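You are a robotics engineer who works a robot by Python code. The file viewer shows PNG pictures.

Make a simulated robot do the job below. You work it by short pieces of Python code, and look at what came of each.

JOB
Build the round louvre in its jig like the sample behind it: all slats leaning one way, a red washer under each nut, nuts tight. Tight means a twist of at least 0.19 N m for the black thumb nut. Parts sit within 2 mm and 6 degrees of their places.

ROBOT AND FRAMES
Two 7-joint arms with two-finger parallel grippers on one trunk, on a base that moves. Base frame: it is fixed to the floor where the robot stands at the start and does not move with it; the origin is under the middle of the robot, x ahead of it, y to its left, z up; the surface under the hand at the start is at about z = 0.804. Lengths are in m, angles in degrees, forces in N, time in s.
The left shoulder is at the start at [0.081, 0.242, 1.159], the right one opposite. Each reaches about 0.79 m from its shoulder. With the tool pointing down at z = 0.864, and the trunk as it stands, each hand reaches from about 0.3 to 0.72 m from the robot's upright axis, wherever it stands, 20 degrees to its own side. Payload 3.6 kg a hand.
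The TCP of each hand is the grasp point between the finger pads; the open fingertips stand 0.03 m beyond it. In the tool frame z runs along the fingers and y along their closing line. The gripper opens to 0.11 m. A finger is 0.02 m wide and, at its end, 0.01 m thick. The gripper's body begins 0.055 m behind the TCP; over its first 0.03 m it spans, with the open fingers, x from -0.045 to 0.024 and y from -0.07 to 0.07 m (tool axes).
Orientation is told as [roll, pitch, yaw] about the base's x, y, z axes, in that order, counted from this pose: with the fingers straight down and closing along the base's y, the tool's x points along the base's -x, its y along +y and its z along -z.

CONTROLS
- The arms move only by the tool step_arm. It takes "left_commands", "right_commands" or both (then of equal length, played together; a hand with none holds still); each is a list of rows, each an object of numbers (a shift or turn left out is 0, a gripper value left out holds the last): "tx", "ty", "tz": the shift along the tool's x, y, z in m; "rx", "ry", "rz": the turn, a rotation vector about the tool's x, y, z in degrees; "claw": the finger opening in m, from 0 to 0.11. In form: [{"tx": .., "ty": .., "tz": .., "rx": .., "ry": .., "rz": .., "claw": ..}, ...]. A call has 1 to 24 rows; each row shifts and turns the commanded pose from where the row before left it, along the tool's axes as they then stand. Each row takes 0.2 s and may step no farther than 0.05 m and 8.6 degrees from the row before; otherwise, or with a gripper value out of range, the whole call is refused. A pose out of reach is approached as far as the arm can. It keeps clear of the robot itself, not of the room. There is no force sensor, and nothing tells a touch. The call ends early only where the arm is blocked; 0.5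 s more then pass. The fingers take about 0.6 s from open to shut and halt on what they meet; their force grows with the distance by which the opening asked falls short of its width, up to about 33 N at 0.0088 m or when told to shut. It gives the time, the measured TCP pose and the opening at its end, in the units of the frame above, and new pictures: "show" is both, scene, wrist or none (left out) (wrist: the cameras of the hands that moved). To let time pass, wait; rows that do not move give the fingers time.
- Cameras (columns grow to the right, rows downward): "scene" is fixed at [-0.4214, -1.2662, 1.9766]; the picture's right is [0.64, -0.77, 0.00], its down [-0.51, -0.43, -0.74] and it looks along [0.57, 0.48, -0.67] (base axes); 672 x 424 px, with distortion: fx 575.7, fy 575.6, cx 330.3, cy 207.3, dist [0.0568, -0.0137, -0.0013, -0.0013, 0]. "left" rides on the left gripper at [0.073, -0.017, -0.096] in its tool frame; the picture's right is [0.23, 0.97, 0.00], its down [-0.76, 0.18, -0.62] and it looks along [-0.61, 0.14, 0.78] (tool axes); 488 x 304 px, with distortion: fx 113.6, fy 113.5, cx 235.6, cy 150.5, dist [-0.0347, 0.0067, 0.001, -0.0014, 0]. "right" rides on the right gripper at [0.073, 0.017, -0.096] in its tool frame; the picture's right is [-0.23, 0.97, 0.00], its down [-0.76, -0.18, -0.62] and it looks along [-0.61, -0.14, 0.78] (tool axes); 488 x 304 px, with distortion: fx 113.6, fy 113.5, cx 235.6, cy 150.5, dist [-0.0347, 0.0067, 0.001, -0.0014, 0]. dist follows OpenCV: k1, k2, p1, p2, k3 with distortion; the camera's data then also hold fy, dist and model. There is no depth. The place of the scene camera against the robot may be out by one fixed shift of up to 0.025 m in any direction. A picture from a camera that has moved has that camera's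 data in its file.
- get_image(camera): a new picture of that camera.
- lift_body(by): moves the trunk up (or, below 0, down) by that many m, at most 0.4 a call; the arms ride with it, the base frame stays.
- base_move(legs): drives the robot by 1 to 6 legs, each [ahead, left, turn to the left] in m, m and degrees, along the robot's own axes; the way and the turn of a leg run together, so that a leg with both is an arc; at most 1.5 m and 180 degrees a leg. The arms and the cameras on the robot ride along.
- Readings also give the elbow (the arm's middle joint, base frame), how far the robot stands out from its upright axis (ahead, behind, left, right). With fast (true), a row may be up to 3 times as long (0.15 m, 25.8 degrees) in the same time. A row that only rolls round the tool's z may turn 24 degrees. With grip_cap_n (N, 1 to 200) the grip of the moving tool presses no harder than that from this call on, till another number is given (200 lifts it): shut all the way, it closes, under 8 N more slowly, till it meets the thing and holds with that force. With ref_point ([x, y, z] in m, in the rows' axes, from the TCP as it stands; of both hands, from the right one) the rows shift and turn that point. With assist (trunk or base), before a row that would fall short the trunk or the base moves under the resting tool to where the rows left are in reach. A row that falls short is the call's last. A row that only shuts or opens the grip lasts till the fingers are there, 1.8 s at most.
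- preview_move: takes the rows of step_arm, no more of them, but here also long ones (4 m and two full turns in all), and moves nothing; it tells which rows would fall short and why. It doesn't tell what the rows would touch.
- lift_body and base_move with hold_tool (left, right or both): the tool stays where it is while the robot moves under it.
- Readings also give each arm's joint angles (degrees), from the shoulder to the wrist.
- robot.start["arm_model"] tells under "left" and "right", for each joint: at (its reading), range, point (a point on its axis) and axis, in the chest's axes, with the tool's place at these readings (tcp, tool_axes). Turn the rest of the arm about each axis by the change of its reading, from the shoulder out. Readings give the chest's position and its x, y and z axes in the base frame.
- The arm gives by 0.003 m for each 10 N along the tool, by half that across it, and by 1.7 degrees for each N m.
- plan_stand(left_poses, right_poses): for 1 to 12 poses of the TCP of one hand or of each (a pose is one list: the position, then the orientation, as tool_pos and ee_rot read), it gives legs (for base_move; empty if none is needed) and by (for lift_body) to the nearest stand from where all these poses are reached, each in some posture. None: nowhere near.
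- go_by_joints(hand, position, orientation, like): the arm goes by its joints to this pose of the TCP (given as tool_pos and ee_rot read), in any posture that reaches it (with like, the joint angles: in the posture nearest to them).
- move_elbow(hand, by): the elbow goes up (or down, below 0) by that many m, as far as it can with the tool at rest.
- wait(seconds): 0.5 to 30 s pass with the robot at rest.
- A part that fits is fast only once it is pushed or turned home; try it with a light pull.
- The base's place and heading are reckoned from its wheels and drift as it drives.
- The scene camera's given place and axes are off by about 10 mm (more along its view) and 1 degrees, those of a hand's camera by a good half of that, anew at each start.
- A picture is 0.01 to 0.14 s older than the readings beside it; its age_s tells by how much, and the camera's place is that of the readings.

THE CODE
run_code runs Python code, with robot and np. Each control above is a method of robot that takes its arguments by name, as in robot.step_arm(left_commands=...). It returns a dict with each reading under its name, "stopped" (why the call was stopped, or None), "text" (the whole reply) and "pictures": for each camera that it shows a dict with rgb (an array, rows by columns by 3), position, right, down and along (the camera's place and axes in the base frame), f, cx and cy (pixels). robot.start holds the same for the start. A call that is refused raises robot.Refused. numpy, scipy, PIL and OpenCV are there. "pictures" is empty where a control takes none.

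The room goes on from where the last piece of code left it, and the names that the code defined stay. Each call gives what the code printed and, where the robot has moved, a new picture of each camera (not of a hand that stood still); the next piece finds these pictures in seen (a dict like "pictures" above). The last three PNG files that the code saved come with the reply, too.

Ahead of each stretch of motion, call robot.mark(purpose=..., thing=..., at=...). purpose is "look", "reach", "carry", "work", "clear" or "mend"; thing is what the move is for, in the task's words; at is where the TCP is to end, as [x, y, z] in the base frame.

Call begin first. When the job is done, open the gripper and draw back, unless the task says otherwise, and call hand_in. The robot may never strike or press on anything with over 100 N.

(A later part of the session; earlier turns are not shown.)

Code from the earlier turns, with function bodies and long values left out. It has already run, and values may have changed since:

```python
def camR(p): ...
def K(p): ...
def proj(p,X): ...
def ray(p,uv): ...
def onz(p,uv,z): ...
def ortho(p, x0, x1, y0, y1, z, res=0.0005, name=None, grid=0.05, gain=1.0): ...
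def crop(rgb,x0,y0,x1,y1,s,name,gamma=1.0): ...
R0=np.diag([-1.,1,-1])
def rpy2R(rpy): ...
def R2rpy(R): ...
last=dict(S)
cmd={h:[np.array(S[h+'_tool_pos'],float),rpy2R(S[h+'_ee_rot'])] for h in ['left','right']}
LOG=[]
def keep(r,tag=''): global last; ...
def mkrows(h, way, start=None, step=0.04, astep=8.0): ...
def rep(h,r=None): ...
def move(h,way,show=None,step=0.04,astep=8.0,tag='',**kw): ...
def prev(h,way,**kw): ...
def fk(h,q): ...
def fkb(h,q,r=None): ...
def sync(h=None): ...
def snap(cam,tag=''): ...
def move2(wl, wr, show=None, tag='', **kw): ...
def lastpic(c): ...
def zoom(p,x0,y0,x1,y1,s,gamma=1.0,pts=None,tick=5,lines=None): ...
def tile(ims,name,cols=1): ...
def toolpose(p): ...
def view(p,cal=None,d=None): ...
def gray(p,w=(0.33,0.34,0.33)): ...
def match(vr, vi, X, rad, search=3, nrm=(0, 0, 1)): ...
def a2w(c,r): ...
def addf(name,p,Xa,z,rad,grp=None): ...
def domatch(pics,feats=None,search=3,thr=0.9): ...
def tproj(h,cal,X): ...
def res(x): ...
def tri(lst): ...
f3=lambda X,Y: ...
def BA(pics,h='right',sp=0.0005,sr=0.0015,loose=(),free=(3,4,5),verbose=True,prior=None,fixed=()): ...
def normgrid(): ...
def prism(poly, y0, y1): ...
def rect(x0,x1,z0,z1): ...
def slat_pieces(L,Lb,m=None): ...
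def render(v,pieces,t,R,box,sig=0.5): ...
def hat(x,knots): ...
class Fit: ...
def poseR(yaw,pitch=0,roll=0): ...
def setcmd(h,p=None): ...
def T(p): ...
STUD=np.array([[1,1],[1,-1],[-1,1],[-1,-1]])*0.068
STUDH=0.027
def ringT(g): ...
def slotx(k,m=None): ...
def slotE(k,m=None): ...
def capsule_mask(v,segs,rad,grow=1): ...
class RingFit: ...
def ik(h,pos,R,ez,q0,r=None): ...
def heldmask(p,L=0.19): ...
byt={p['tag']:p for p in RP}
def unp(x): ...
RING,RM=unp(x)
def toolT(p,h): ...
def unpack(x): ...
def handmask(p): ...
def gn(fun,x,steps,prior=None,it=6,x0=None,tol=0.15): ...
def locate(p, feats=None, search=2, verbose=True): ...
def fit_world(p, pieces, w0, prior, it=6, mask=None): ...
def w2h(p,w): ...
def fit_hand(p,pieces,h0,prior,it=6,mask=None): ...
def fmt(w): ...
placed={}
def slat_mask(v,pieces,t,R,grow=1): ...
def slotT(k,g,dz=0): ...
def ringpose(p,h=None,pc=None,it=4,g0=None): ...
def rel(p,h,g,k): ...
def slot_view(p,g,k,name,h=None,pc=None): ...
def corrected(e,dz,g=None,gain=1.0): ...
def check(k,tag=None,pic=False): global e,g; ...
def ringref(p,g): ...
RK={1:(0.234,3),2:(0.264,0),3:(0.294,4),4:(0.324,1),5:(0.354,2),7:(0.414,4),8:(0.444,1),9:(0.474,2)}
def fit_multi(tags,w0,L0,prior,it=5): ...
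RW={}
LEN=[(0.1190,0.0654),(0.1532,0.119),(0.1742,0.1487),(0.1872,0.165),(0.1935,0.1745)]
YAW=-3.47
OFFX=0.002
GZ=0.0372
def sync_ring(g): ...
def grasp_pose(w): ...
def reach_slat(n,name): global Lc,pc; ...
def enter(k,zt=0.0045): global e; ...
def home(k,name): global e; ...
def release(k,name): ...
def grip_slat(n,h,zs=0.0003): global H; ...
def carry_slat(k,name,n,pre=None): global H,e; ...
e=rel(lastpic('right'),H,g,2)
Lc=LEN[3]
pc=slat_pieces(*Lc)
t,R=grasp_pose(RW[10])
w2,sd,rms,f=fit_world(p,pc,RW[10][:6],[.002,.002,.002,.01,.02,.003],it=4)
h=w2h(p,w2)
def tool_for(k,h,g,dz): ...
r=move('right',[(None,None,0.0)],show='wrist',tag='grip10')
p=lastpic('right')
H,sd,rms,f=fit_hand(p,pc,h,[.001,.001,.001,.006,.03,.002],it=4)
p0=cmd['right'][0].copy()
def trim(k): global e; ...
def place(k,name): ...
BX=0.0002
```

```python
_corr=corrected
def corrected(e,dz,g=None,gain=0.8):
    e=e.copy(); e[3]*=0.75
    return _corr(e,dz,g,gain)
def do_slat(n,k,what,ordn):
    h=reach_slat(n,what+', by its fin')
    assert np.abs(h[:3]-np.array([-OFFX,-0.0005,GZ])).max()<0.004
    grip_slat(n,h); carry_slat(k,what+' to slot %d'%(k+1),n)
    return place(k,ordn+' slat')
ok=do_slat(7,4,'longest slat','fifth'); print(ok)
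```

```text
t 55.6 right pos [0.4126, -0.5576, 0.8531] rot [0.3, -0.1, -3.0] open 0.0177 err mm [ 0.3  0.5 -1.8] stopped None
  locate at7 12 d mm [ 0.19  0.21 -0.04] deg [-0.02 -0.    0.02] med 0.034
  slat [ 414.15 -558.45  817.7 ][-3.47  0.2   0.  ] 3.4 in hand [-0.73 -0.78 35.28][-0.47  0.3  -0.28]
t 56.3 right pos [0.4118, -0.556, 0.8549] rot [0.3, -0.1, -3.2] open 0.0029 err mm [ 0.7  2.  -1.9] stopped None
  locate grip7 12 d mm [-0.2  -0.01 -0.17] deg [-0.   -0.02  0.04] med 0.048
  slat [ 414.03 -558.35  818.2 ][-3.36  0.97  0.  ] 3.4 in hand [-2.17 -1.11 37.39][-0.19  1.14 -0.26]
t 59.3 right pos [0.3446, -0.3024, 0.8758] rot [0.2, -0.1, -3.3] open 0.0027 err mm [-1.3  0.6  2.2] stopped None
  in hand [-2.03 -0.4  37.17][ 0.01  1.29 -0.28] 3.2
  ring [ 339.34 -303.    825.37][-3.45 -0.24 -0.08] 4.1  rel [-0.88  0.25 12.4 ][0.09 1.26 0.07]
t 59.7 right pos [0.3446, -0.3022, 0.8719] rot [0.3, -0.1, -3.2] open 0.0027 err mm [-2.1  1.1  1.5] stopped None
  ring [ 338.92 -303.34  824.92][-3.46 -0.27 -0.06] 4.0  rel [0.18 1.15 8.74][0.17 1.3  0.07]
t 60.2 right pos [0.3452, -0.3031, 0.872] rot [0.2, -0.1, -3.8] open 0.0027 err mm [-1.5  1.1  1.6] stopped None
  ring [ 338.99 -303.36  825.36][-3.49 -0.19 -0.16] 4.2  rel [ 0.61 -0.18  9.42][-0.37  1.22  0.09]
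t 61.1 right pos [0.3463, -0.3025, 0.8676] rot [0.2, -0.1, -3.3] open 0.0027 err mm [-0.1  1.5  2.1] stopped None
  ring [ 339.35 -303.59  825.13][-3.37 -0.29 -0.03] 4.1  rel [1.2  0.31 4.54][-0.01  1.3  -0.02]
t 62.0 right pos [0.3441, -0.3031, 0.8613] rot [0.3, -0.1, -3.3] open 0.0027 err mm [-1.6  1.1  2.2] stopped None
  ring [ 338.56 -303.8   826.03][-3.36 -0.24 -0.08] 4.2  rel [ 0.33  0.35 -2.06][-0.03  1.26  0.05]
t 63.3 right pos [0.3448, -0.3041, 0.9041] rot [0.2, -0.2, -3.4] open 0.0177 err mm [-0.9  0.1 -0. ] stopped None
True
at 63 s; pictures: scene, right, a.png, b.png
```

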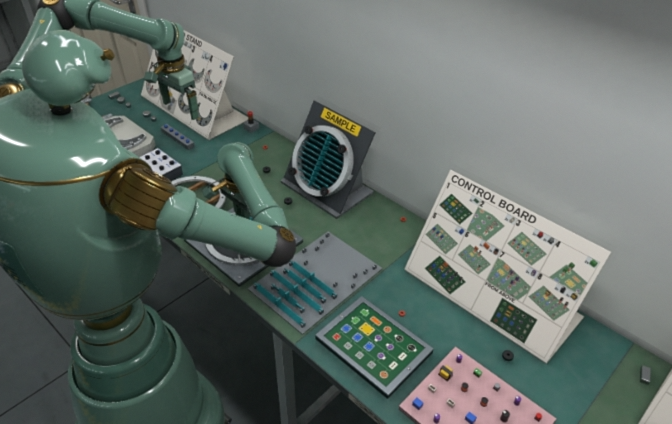

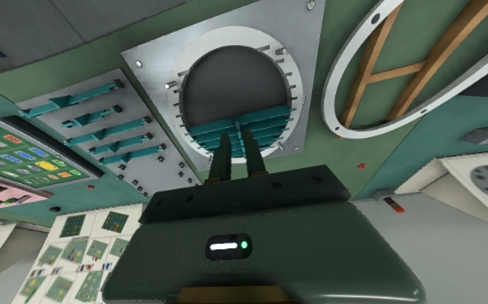

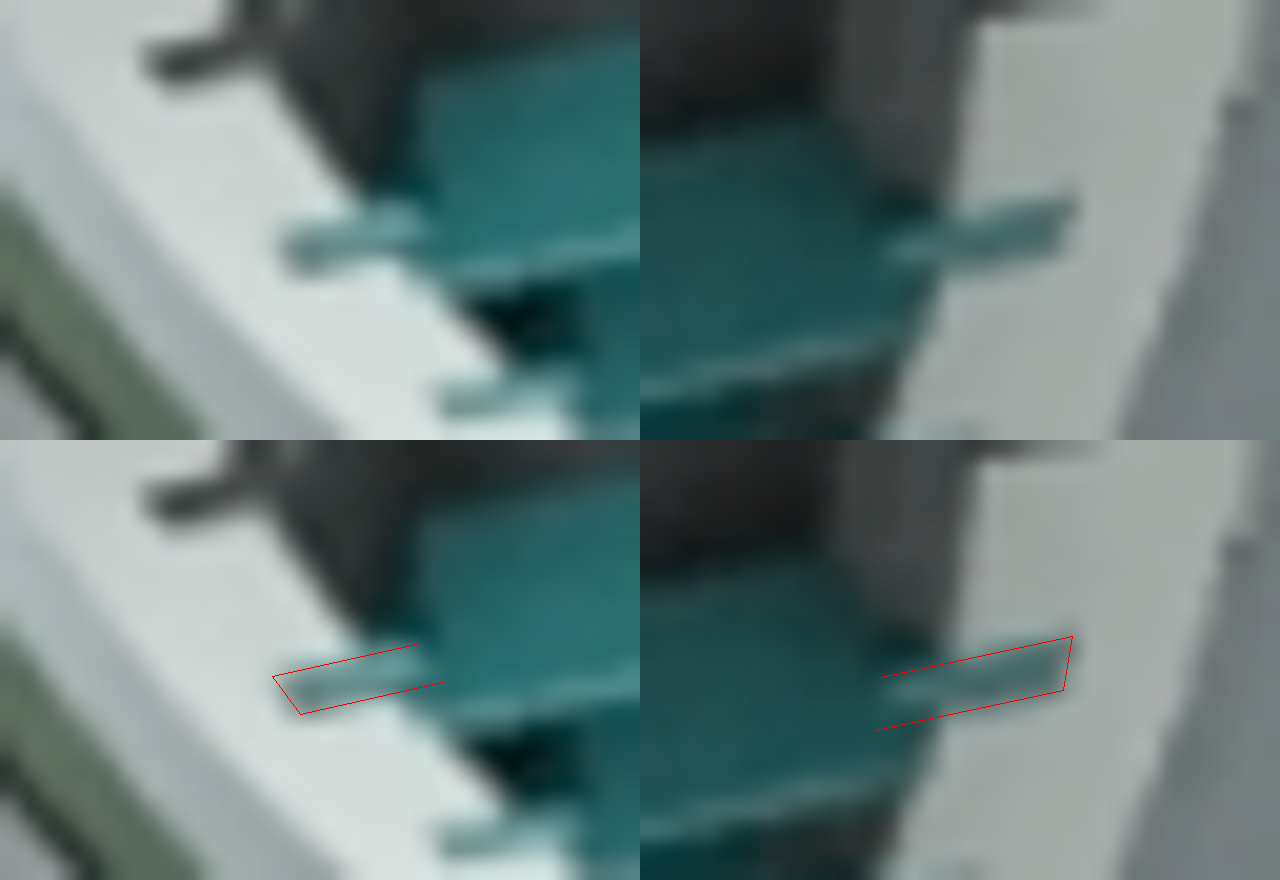

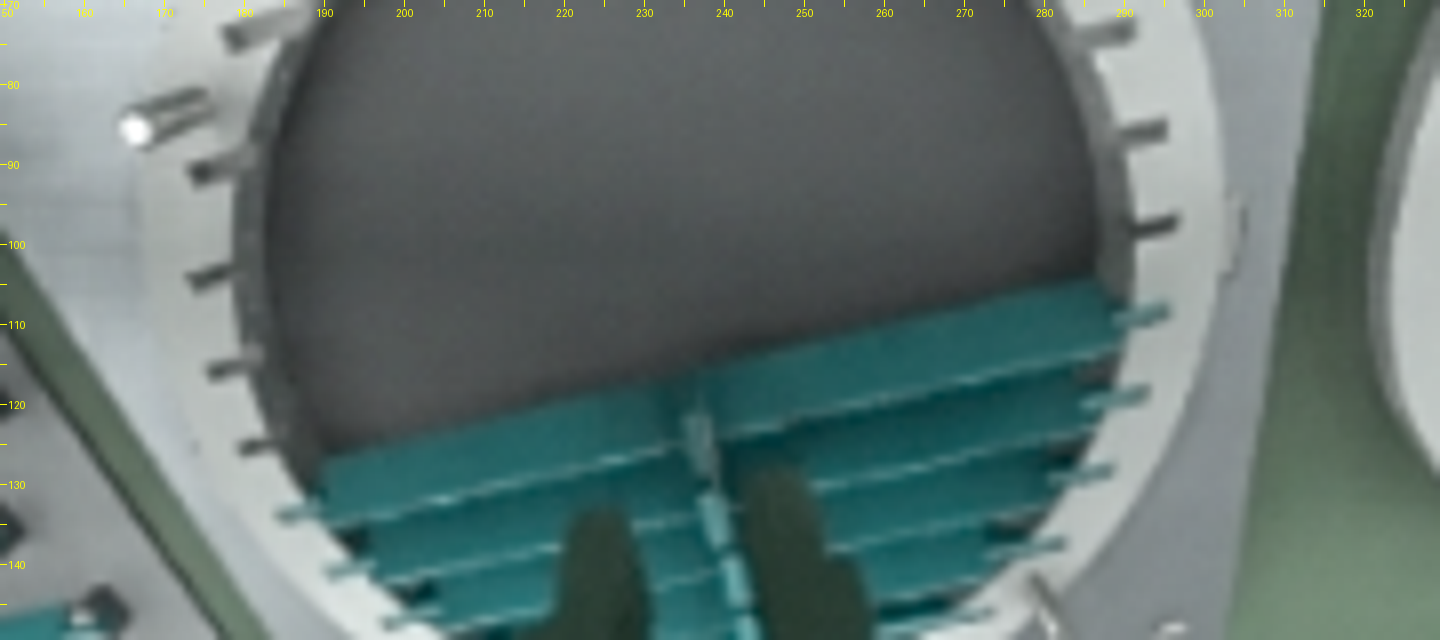

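```python
def trim(k):
    global e
    for i in range(2):
        if abs(e[0]-BX)<0.0017 and abs(e[1])<0.0017 and abs(e[3])<np.radians(0.55): break
        e2=e.copy(); e2[0]-=BX
        r=move('right',[corrected(e2,min(0,0.0092-e[2]))],show='wrist',tag='trim%d'%k); e=check(k,pic=True)
ok=do_slat(3,5,'longest slat','sixth'); print(ok); print(last['right_joint angles'],last['right_elbow'])
```

```text
t 65.5 right pos [0.2922, -0.5492, 0.8557] rot [0.2, -0.2, -3.4] open 0.0177 err mm [-0.   1.3  0.8] stopped None
  locate at3 25 d mm [ 0.85 -0.42 -0.86] deg [0.02 0.09 0.07] med 0.033
  slat [ 294.8  -550.68  817.7 ][-3.58 -0.03  0.  ] 3.6 in hand [-0.8  -0.55 38.21][-0.25  0.04 -0.24]
t 66.0 right pos [0.2908, -0.5498, 0.856] rot [0.2, -0.1, -3.4] open 0.0028 err mm [-0.2  0.6  2.1] stopped None
  locate grip3 25 d mm [ 1.35 -0.26 -0.72] deg [-0.02  0.01  0.04] med 0.039
  slat [ 294.44 -550.42  817.5 ][-3.5  -0.28  0.  ] 3.8 in hand [-1.62 -0.53 37.67][-0.14 -0.18 -0.2 ]
t 69.0 right pos [0.3281, -0.3008, 0.8734] rot [0.3, -0.2, -3.2] open 0.003 err mm [-1.4  1.2 -0.5] stopped None
  in hand [-1.49 -0.37 37.52][-0.04  0.2  -0.18] 3.2
  ring [ 339.76 -303.62  824.9 ][-3.32 -0.14 -0.07] 3.9  rel [-1.11  1.52 10.89][-0.01 -0.18  0.12]
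t 70.0 right pos [0.3273, -0.3029, 0.8696] rot [0.5, -0.3, -3.4] open 0.003 err mm [-3.2  0.3  2.1] stopped None
  ring [ 338.73 -302.85  826.45][-3.38 -0.18  0.11] 3.9  rel [-0.12 -0.19  5.27][-0.11 -0.31  0.19]
t 70.7 right pos [0.3291, -0.3026, 0.8606] rot [0.2, 0.0, -3.4] open 0.003 err mm [-1.6  0.5  0.2] stopped None
  ring [ 339.3  -303.6   825.42][-3.41 -0.17 -0.02] 4.0  rel [ 0.04 -0.3  -1.95][-0.07 -0.04  0.02]
t 72.0 right pos [0.329, -0.3038, 0.9047] rot [0.2, -0.1, -3.4] open 0.0178 err mm [-1.7 -0.7 -0.7] stopped None
True
[48.7, 32.9, -62.4, 119.7, 103.7, -133.5, 124.7] [0.2193, -0.5648, 1.0341]
at 72 s; pictures: scene, right, a.png, b.png
```

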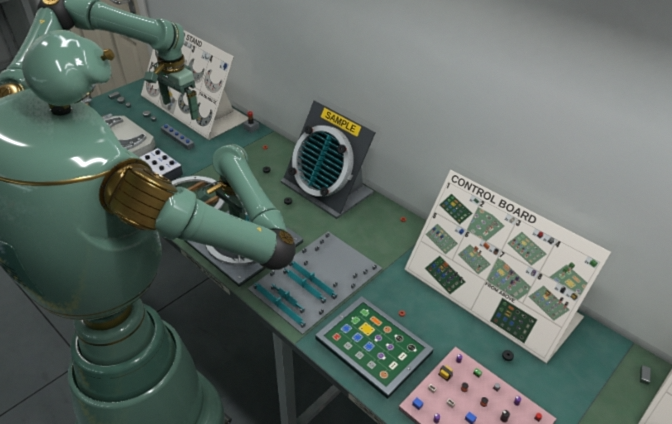

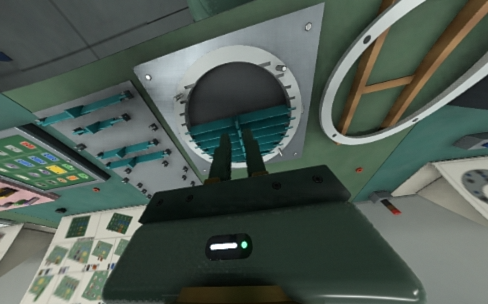

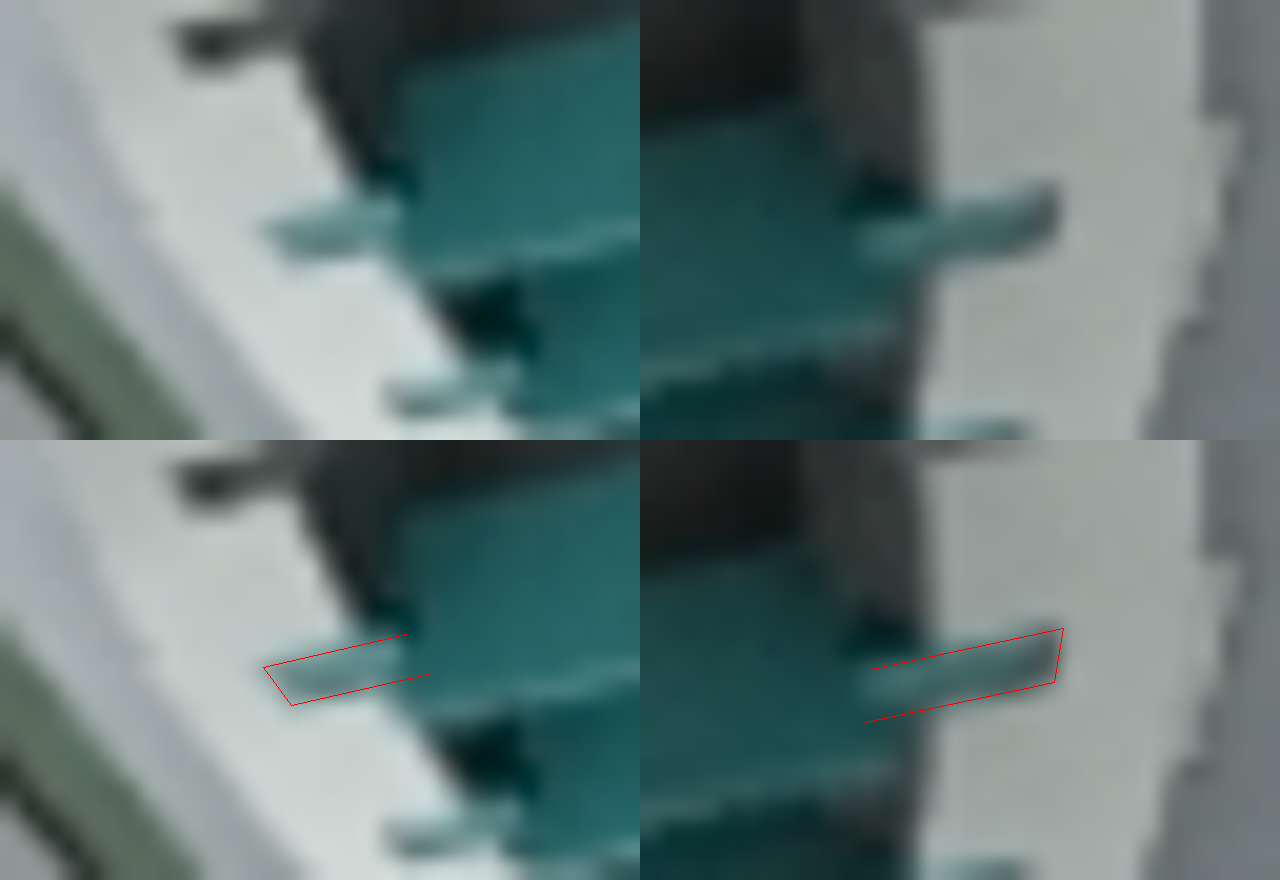

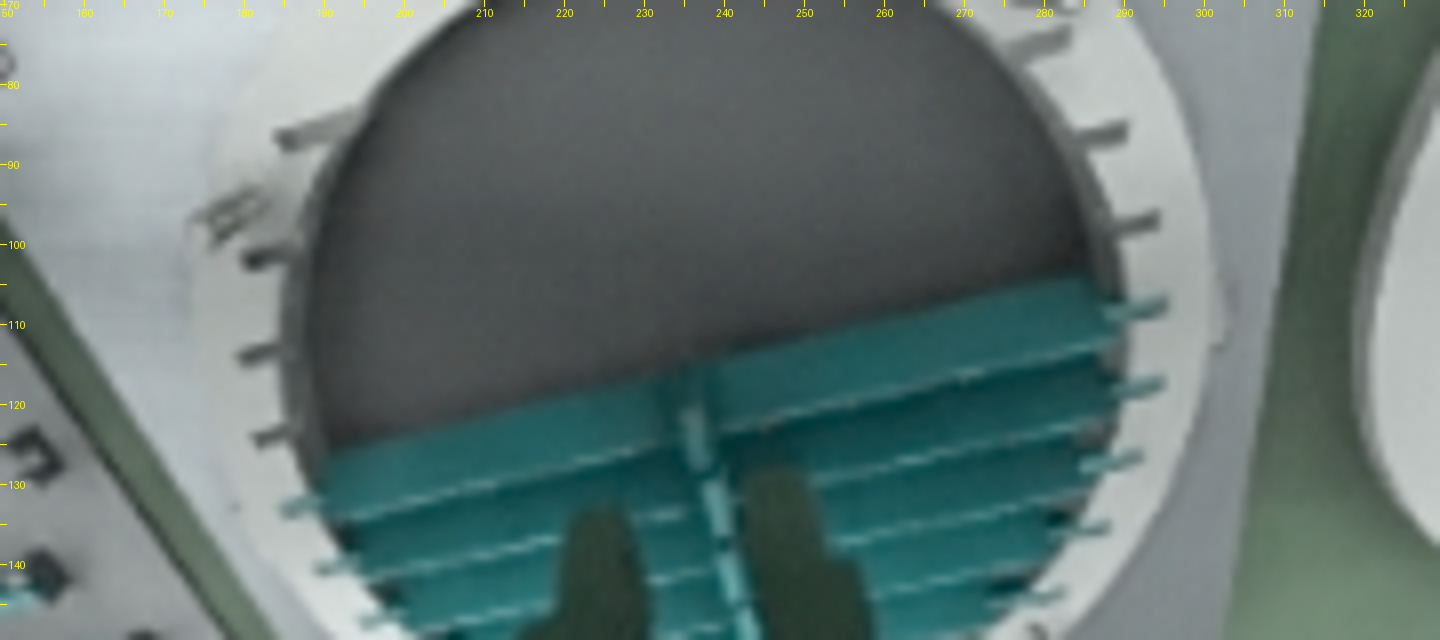

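```python
rows,_=mkrows('right',[([0.25,-0.51,0.90],[0,0,YAW]),([0.232,-0.547,0.855],None),([0.232,-0.547,0.89],None),([0.243,-0.515,0.914],None),([0.31,-0.32,0.914],None),([0.31,-0.30,0.86],None)],step=0.06)
tx=robot.preview_move(right_commands=rows)['text']; print(tx)
if 'every row' in tx:
    ok=do_slat(1,6,'long slat','seventh'); print(ok); print(last['right_joint angles'],last['right_elbow'])
```

```text
every row is in reach
t 74.4 right pos [0.2306, -0.5469, 0.8533] rot [0.2, 0.0, -3.4] open 0.0178 err mm [-1.9 -0.2 -1.6] stopped None
  locate at1 15 d mm [ 1.02 -0.71 -0.65] deg [0.   0.03 0.07] med 0.035
  slat [ 234.86 -547.09  817.7 ][-3.49 -0.48 -0.  ] 3.3 in hand [-3.07  0.98 35.29][-0.19 -0.49 -0.17]
t 75.2 right pos [0.2322, -0.5457, 0.857] rot [0.2, 0.1, -3.4] open 0.0026 err mm [-1.4 -0.4  0.2] stopped None
  locate grip1 17 d mm [ 0.98 -0.8  -1.31] deg [-0.03 -0.01  0.03] med 0.047
  slat [ 235.63 -547.8   818.69][-3.5  -0.28 -0.  ] 3.2 in hand [-2.41 -0.8  36.21][-0.13 -0.35 -0.19]
t 78.4 right pos [0.3127, -0.299, 0.8725] rot [0.2, 0.0, -3.4] open 0.0026 err mm [0.9 1.9 0.1] stopped None
  in hand [-2.32 -0.48 36.07][ 0.05 -0.17 -0.19] 3.3
  ring [ 339.07 -303.76  825.14][-3.47 -0.07  0.01] 4.4  rel [ 1.1   2.21 11.76][ 0.05 -0.27 -0.01]
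t 78.9 right pos [0.31, -0.3, 0.871] rot [0.2, 0.0, -3.5] open 0.0026 err mm [-0.9  2.6  1.2] stopped None
  ring [ 338.58 -303.22  825.33][-3.51 -0.17 -0.07] 4.4  rel [ 0.11  0.64 10.1 ][ 0.04 -0.21  0.08]
t 79.7 right pos [0.3112, -0.3011, 0.8663] rot [0.2, 0.0, -3.5] open 0.0026 err mm [0.2 2.  2.1] stopped None
  ring [ 338.85 -303.22  824.97][-3.55 -0.17 -0.02] 4.4  rel [ 0.29 -0.06  5.06][ 0.1  -0.15  0.07]
t 80.6 right pos [0.3122, -0.3, 0.8601] rot [0.2, 0.0, -3.5] open 0.0026 err mm [1.3 3.1 2.7] stopped None
  ring [ 339.43 -302.87  824.61][-3.59 -0.23 -0.06] 4.3  rel [ 0.83  0.28 -1.23][ 0.09 -0.11  0.06]
t 81.8 right pos [0.3107, -0.3015, 0.9037] rot [0.2, -0.1, -3.5] open 0.0176 err mm [-0.2  1.6  1.3] stopped None
True
[45.8, 32.8, -61.5, 123.0, 104.2, -136.8, 128.6] [0.2091, -0.5633, 1.025]
at 82 s; pictures: scene, right, a.png, b.png
```

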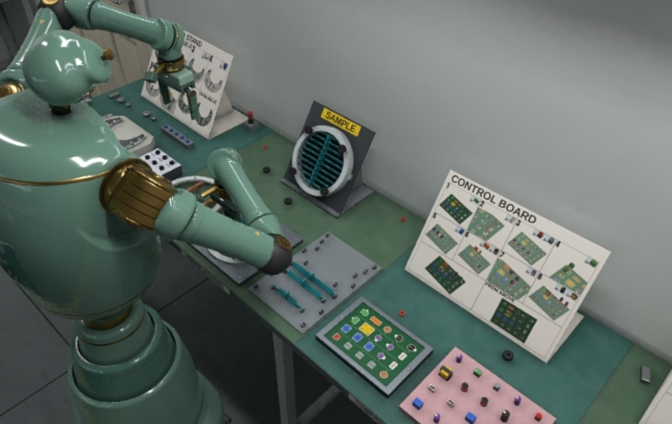

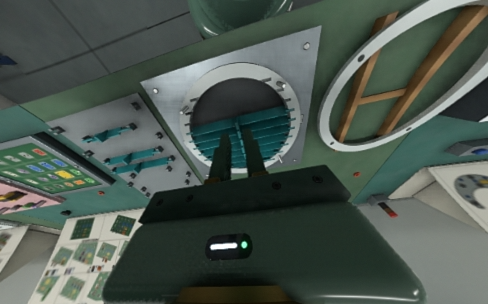

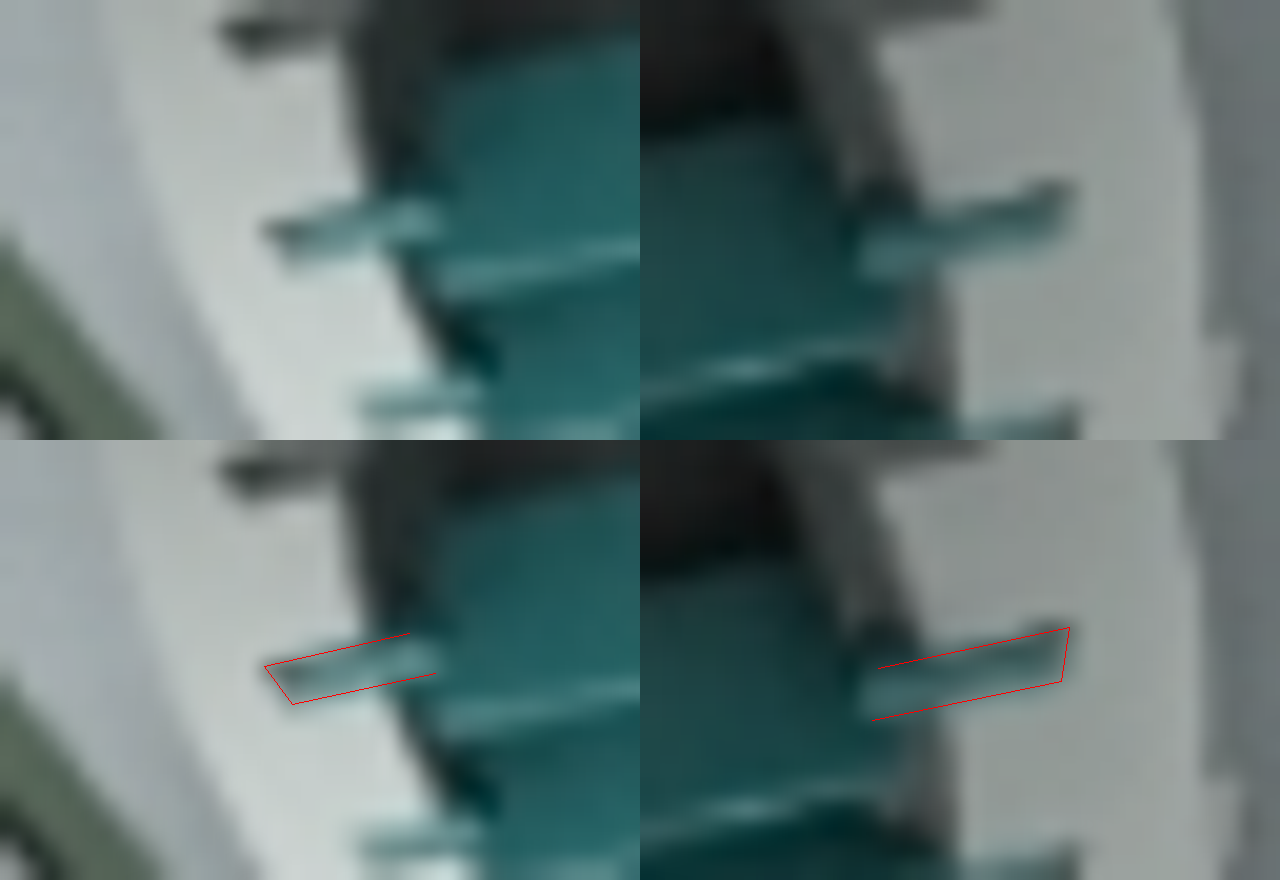

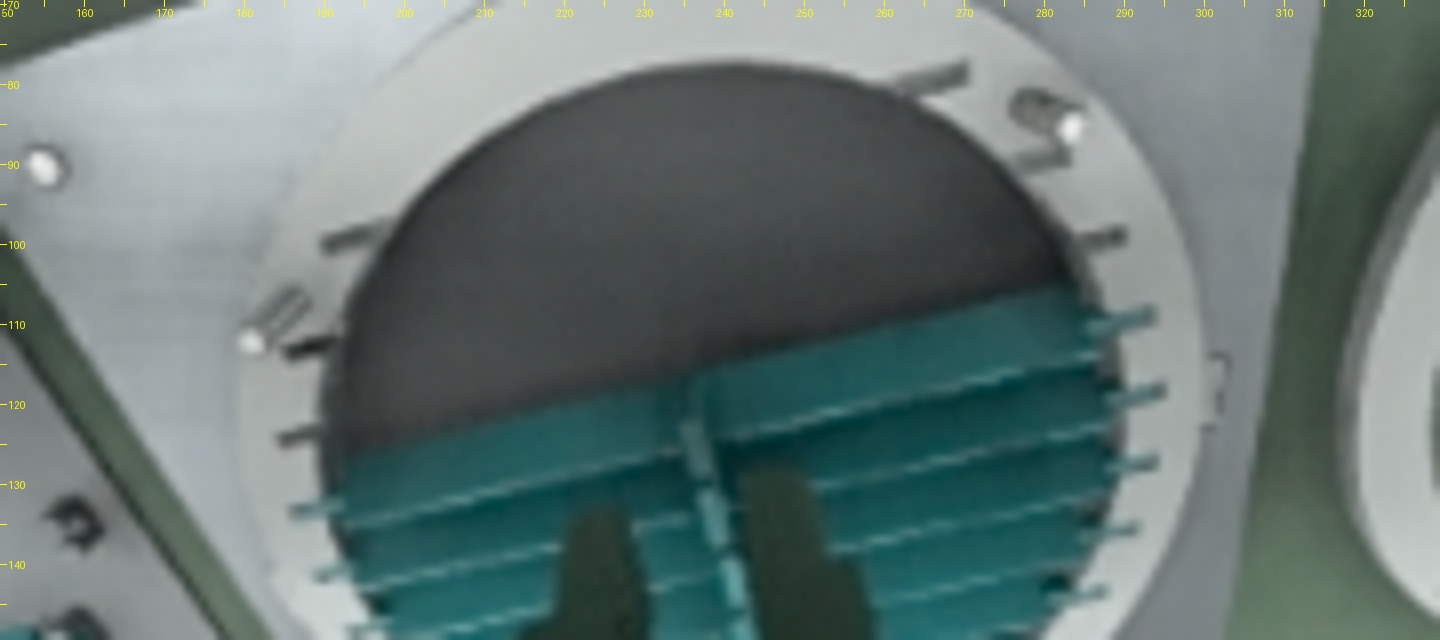

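```python
def ringpose(p,h=None,pc=None,it=4,g0=None,extra=None):
    v=view(p); g0=RING.copy() if g0 is None else g0; g=g0.copy()
    v=dict(v); v['rgb']=np.repeat(v['rgb'][...,:1],3,-1)
    for rep_ in range(2):
        m=handmask(p)
        if extra is not None: m|=extra
        if h is not None: m|=slat_mask(v,pc,*toolT(p,h))
        for k,l in placed.items(): m|=slat_mask(v,slat_pieces(*l)[1:4],*slotT(k,g,-0.0015),grow=0)
        f=RingFit(v,g,RM,m)
        g,sd,rms=gn(lambda g,u:f.res(g,RM,u),g,[1e-4]*3+[0.001]*3,[.003]*3+[.004]*3,it=it,x0=g0)
    return g,sd,rms,f
p=[q for q in LOG if q['tag']=='home6'][-1]
pl_=placed.pop(6); g,sd,rms,f=ringpose(p,H,pc,it=3); placed[6]=pl_; print(fmt(g),fmt(sd),fmt(rel(p,H,g,6)))
ok=do_slat(5,7,'middle-length slat','eighth'); print(ok); print(last['right_joint angles'],last['right_elbow'])
```

```text
[ 339.45 -302.84  824.57][-3.57 -0.23 -0.09] [0.02 0.03 0.04][0.03 0.05 0.03] [ 0.82  0.25 -1.19][ 0.07 -0.11  0.08]
t 84.0 right pos [0.3517, -0.5558, 0.8558] rot [0.2, 0.1, -3.2] open 0.0176 err mm [-0.5 -1.7  0.9] stopped None
  locate at5 23 d mm [ 0.73  0.67 -0.36] deg [ 0.12  0.09 -0.05] med 0.045
  slat [ 354.62 -554.81  817.7 ][-3.57 -0.03  0.  ] 3.6 in hand [-2.2  -0.16 37.31][-0.24 -0.19 -0.28]
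t 84.5 right pos [0.3512, -0.5557, 0.8563] rot [-0.1, -0.4, -3.3] open 0.0027 err mm [-1.  -1.6  1.4] stopped None
  locate grip5 23 d mm [-0.01  1.08 -1.08] deg [ 0.02  0.08 -0.01] med 0.031
  slat [ 354.24 -555.81  817.47][-3.35 -0.27  0.  ] 3.8 in hand [-2.19 -1.05 37.71][-0.03  0.02  0.12]
t 87.5 right pos [0.2958, -0.2975, 0.8752] rot [-0.1, 0.1, -3.4] open 0.0027 err mm [0.7 2.2 1.3] stopped None
  in hand [-2.05 -0.48 37.35][0.19 0.19 0.02] 3.2
  ring [ 339.16 -302.86  824.67][-3.4  -0.31  0.  ] 4.7  rel [ 1.27  2.23 12.52][ 0.13  0.36 -0.02]
t 88.1 right pos [0.2933, -0.2989, 0.8721] rot [-0.1, 0.1, -3.5] open 0.0027 err mm [-0.8  2.5  1.5] stopped None
  ring [ 339.15 -302.3   825.57][-3.39 -0.17 -0.02] 4.6  rel [-0.3  -0.53  8.94][ 0.06  0.27 -0.01]
t 89.2 right pos [0.2942, -0.3003, 0.8684] rot [-0.1, 0.1, -3.4] open 0.0027 err mm [-0.3  0.7  2.3] stopped None
  ring [ 338.06 -303.25  824.99][-3.42 -0.16  0.  ] 4.7  rel [ 0.57 -0.1   5.49][ 0.09  0.28 -0.06]
t 90.0 right pos [0.2944, -0.3006, 0.8609] rot [-0.1, 0.1, -3.4] open 0.0027 err mm [0.1 0.3 2.1] stopped None
  ring [ 339.23 -303.38  825.85][-3.38 -0.23 -0.  ] 4.7  rel [ 0.09 -0.21 -1.94][ 0.02  0.31 -0.01]
t 91.3 right pos [0.2935, -0.2992, 0.9057] rot [-0.1, 0.0, -3.5] open 0.0175 err mm [-0.8  1.7  1.9] stopped None
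True
[45.9, 33.1, -63.2, 126.1, 105.5, -138.2, 133.0] [0.2076, -0.565, 1.0265]
at 91 s; pictures: scene, right, a.png, b.png
```

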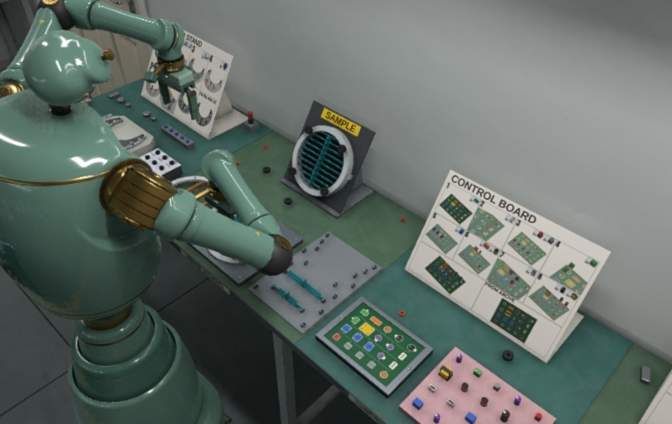

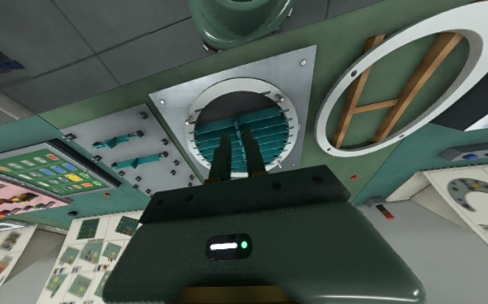

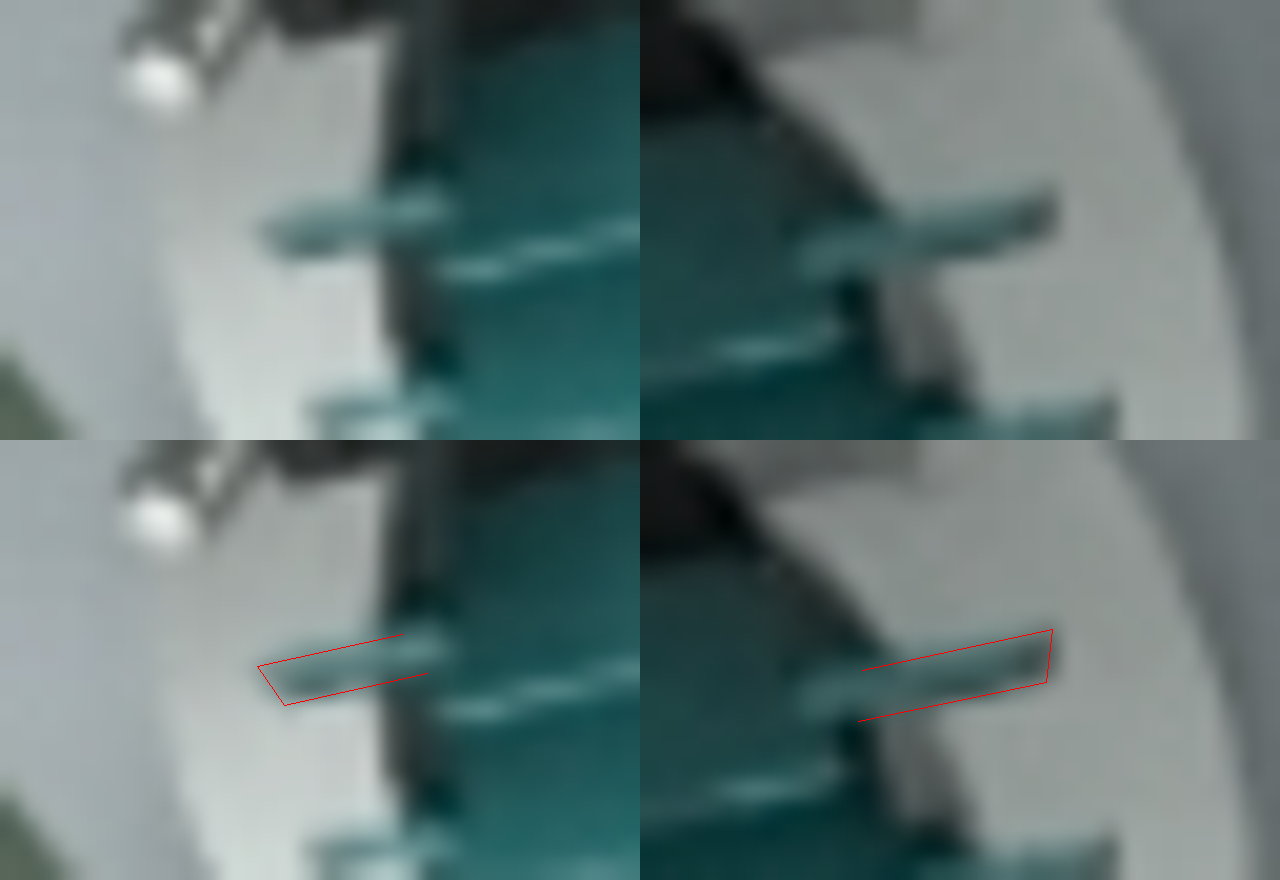

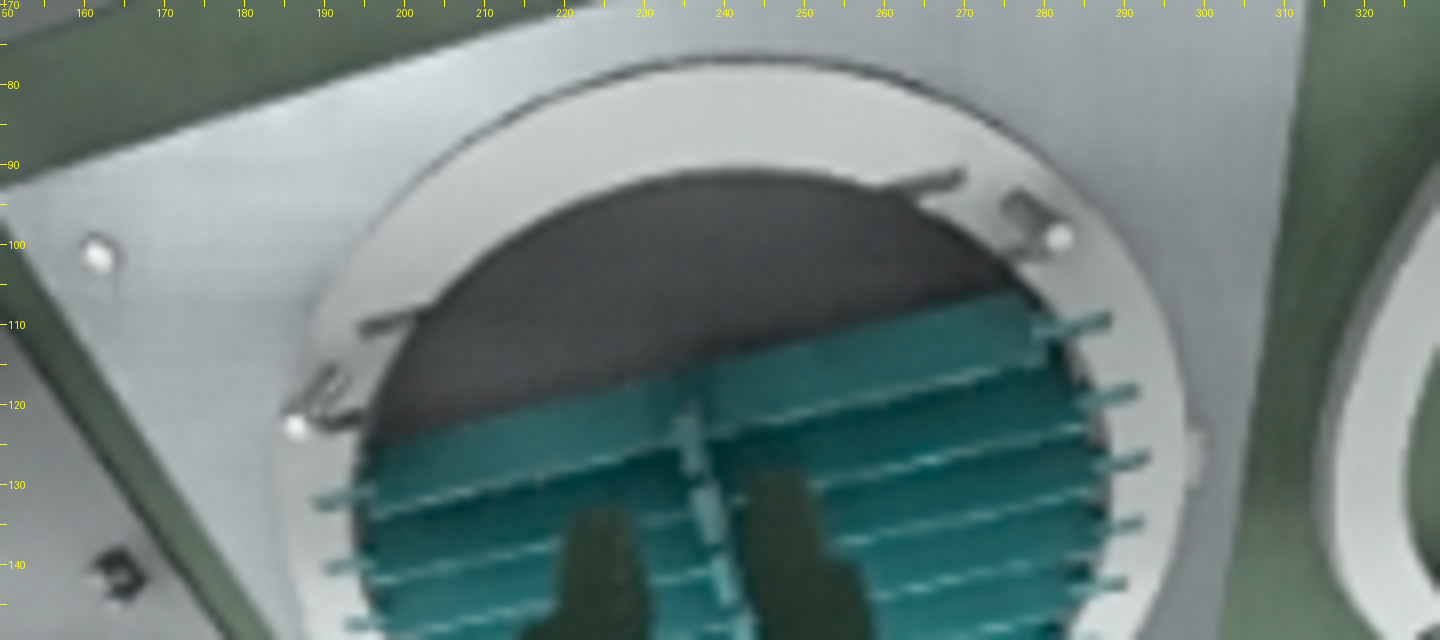

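```python
def studmask(p,g=None):
    t,R=ringT(RING if g is None else g); return capsule_mask(view(p),[(t+R@np.r_[q,0],t+R@np.r_[q,STUDH]) for q in STUD],0.0035)
def carry_slat(k,name,n,pre=None):
    global H,e
    tt,Rt=tool_for(k,H*[1,0,1,1,1,1]+[0,-0.0005,0,0,0,0],RING,0.0112); p0=cmd['right'][0].copy(); tt=tt+[0.0,-0.0014,0]
    robot.mark(purpose='carry',thing=name,at=[float(a) for a in tt])
    d=tt-p0; d[2]=0; u=d/np.linalg.norm(d); zc=0.914
    a=p0+u*0.035; a[2]=zc; b=tt+[0,-0.02,0]; b[2]=zc; c=tt.copy(); c[2]=0.905
    r=move('right',(pre or [(p0+[0,0,0.012],None,None,0.012),(p0+[0,0,0.035],None)])+[(a,Rt),(b,Rt,None,0.045),(c,Rt),(tt,Rt,None,0.01)],show='wrist',tag='hov%d'%k)
    assert np.linalg.norm(np.array(r['right_tool_pos'])-tt)<0.006, r['text']
    p=lastpic('right'); byt[p['tag']]=p
    h,sd,rms,f2=fit_hand(p,pc,H,[.001,.001,0.0001,.006,.005,.002],it=3,mask=handmask(p)|studmask(p)); print('  in hand',fmt(h),round(rms,1))
    H=H+(h-H)*[0.6,0.85,0.5,0.6,0,0.5]
    e=check(k,pic=True)
ok=do_slat(4,8,'second-shortest slat','ninth'); print(ok); print(last['right_joint angles'],last['right_elbow'])
```

```text
t 93.5 right pos [0.3216, -0.5549, 0.8539] rot [0.0, 0.3, -3.5] open 0.0175 err mm [-0.5 -2.7 -1. ] stopped None
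  locate at4 25 d mm [0.79 0.08 0.22] deg [0.01 0.01 0.04] med 0.044
  slat [ 324.87 -553.01  817.7 ][-3.59 -0.71  0.  ] 3.2 in hand [-2.97  2.09 36.19][-0.13 -0.98 -0.03]
t 94.3 right pos [0.3219, -0.5514, 0.8565] rot [0.3, 0.0, -3.5] open 0.0028 err mm [-1.3 -1.7  0.6] stopped None
  locate grip4 25 d mm [ 0.12 -0.37 -0.49] deg [-0.01 -0.02 -0.  ] med 0.045
  slat [ 325.52 -552.49  818.97][-3.55 -0.9  -0.  ] 3.1 in hand [-3.15 -0.78 36.42][-0.07 -0.78 -0.27]
t 97.5 right pos [0.2774, -0.2999, 0.8688] rot [0.4, 0.2, -3.5] open 0.0028 err mm [ 0.4  0.5 -3.5] stopped None
  in hand [-3.02 -0.42 36.39][-0.06 -0.24 -0.26] 2.9
  ring [ 339.24 -302.88  824.72][-3.4  -0.12  0.  ] 4.6  rel [ 1.34 -0.99  8.14][-0.18 -0.5   0.03]
t 98.3 right pos [0.2782, -0.2979, 0.8676] rot [0.1, 0.2, -3.6] open 0.0028 err mm [ 2.1  1.7 -1.1] stopped None
  ring [ 339.07 -303.06  825.13][-3.42 -0.06 -0.05] 4.6  rel [1.2  0.29 5.94][-0.25 -0.49 -0.03]
NOT ENTERED
False
[36.7, 32.5, -61.6, 124.9, 94.1, -134.6, 126.3] [0.1727, -0.5652, 0.9981]
at 98 s; pictures: scene, right, a.png
```

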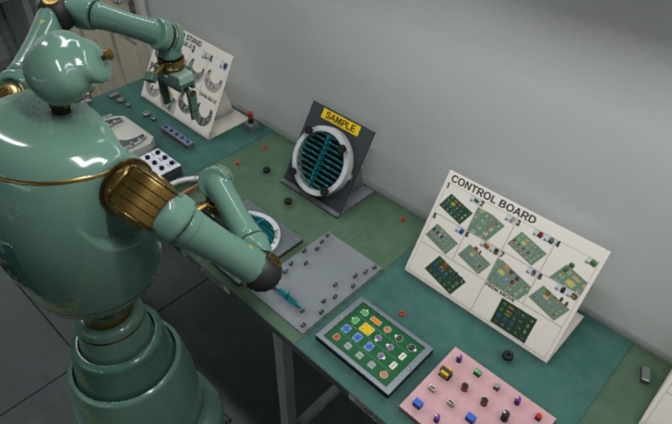

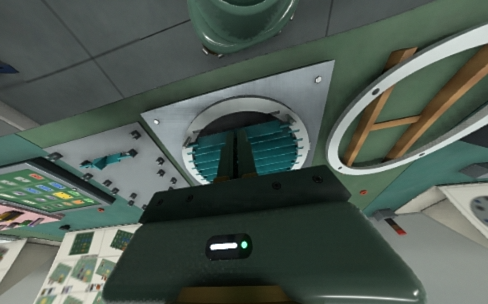

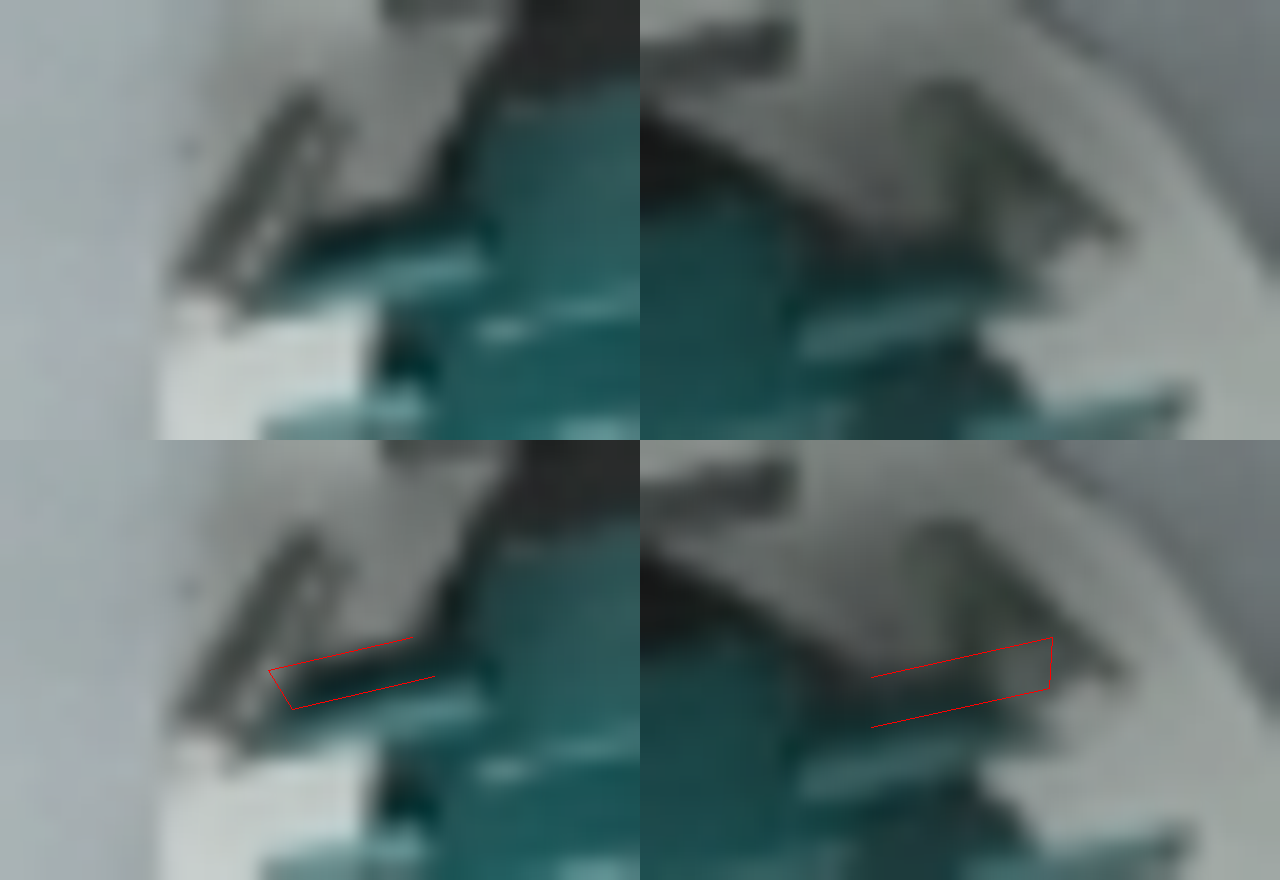

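```python
robot.mark(purpose='carry',thing='second-shortest slat into slot 9',at=[0.277,-0.298,0.866])
t,R=cmd['right']
r=move('right',[(t+[-0.0011,0,0],poseR(np.radians(0.12))@R),(t+[-0.0011,0,-0.001],None)],show='wrist',tag='ent8b'); e=check(8,pic=True)
```

```text
t 98.8 right pos [0.2771, -0.2986, 0.8666] rot [0.1, 0.1, -3.5] open 0.0028 err mm [ 2.1  1.  -1.1] stopped None
  ring [ 339.47 -303.4   824.95][-3.46 -0.13 -0.13] 4.6  rel [0.27 0.27 5.81][-0.09 -0.6   0.04]
at 99 s; pictures: scene, a.png
```

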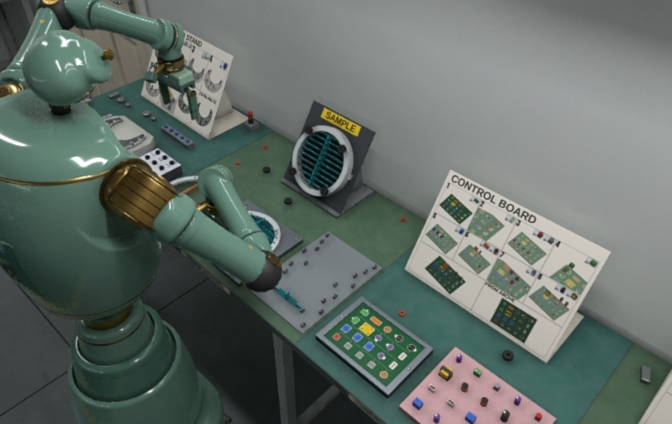

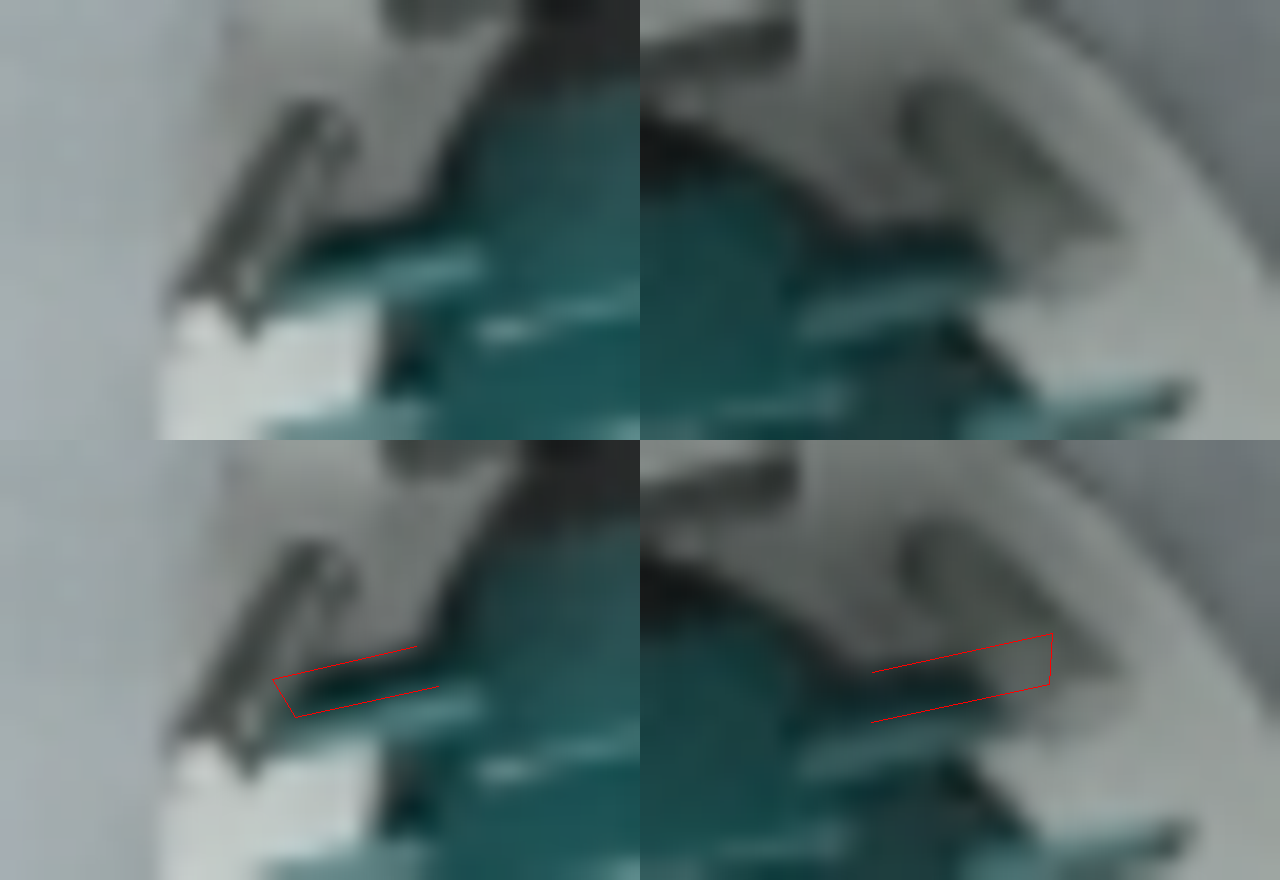

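```python
t,R=cmd['right']
r=move('right',[(t+[0,0,-0.003],None,None,0.002)],show='wrist',tag='ent8c'); e=check(8,pic=True)
if e[2]<0.0042:
    ok=home(8,'ninth slat'); print(ok)
    if ok: release(8,'ninth slat')
print(last['right_joint angles'],last['right_elbow'])
```

```text
t 99.7 right pos [0.2762, -0.2982, 0.8648] rot [0.2, 0.1, -3.5] open 0.0028 err mm [1.2 1.4 0.1] stopped None
  ring [ 338.67 -302.59  825.54][-3.4  -0.19 -0.08] 4.6  rel [ 0.32 -0.33  2.45][-0.13 -0.5   0.06]
t 100.5 right pos [0.2766, -0.3008, 0.8605] rot [0.2, 0.0, -3.6] open 0.0028 err mm [ 1.7 -1.4  0.1] stopped None
  ring [ 338.79 -303.43  825.63][-3.5  -0.25 -0.13] 4.5  rel [ 0.26 -0.72 -1.64][-0.13 -0.63  0.06]
True
t 101.8 right pos [0.2746, -0.2973, 0.9045] rot [0.1, -0.1, -3.1] open 0.0176 err mm [-0.3  2.1 -0.9] stopped None
[43.4, 33.7, -63.8, 129.3, 104.1, -139.0, 135.0] [0.1989, -0.5672, 1.0195]
at 102 s; pictures: scene, right, a.png, b.png
```

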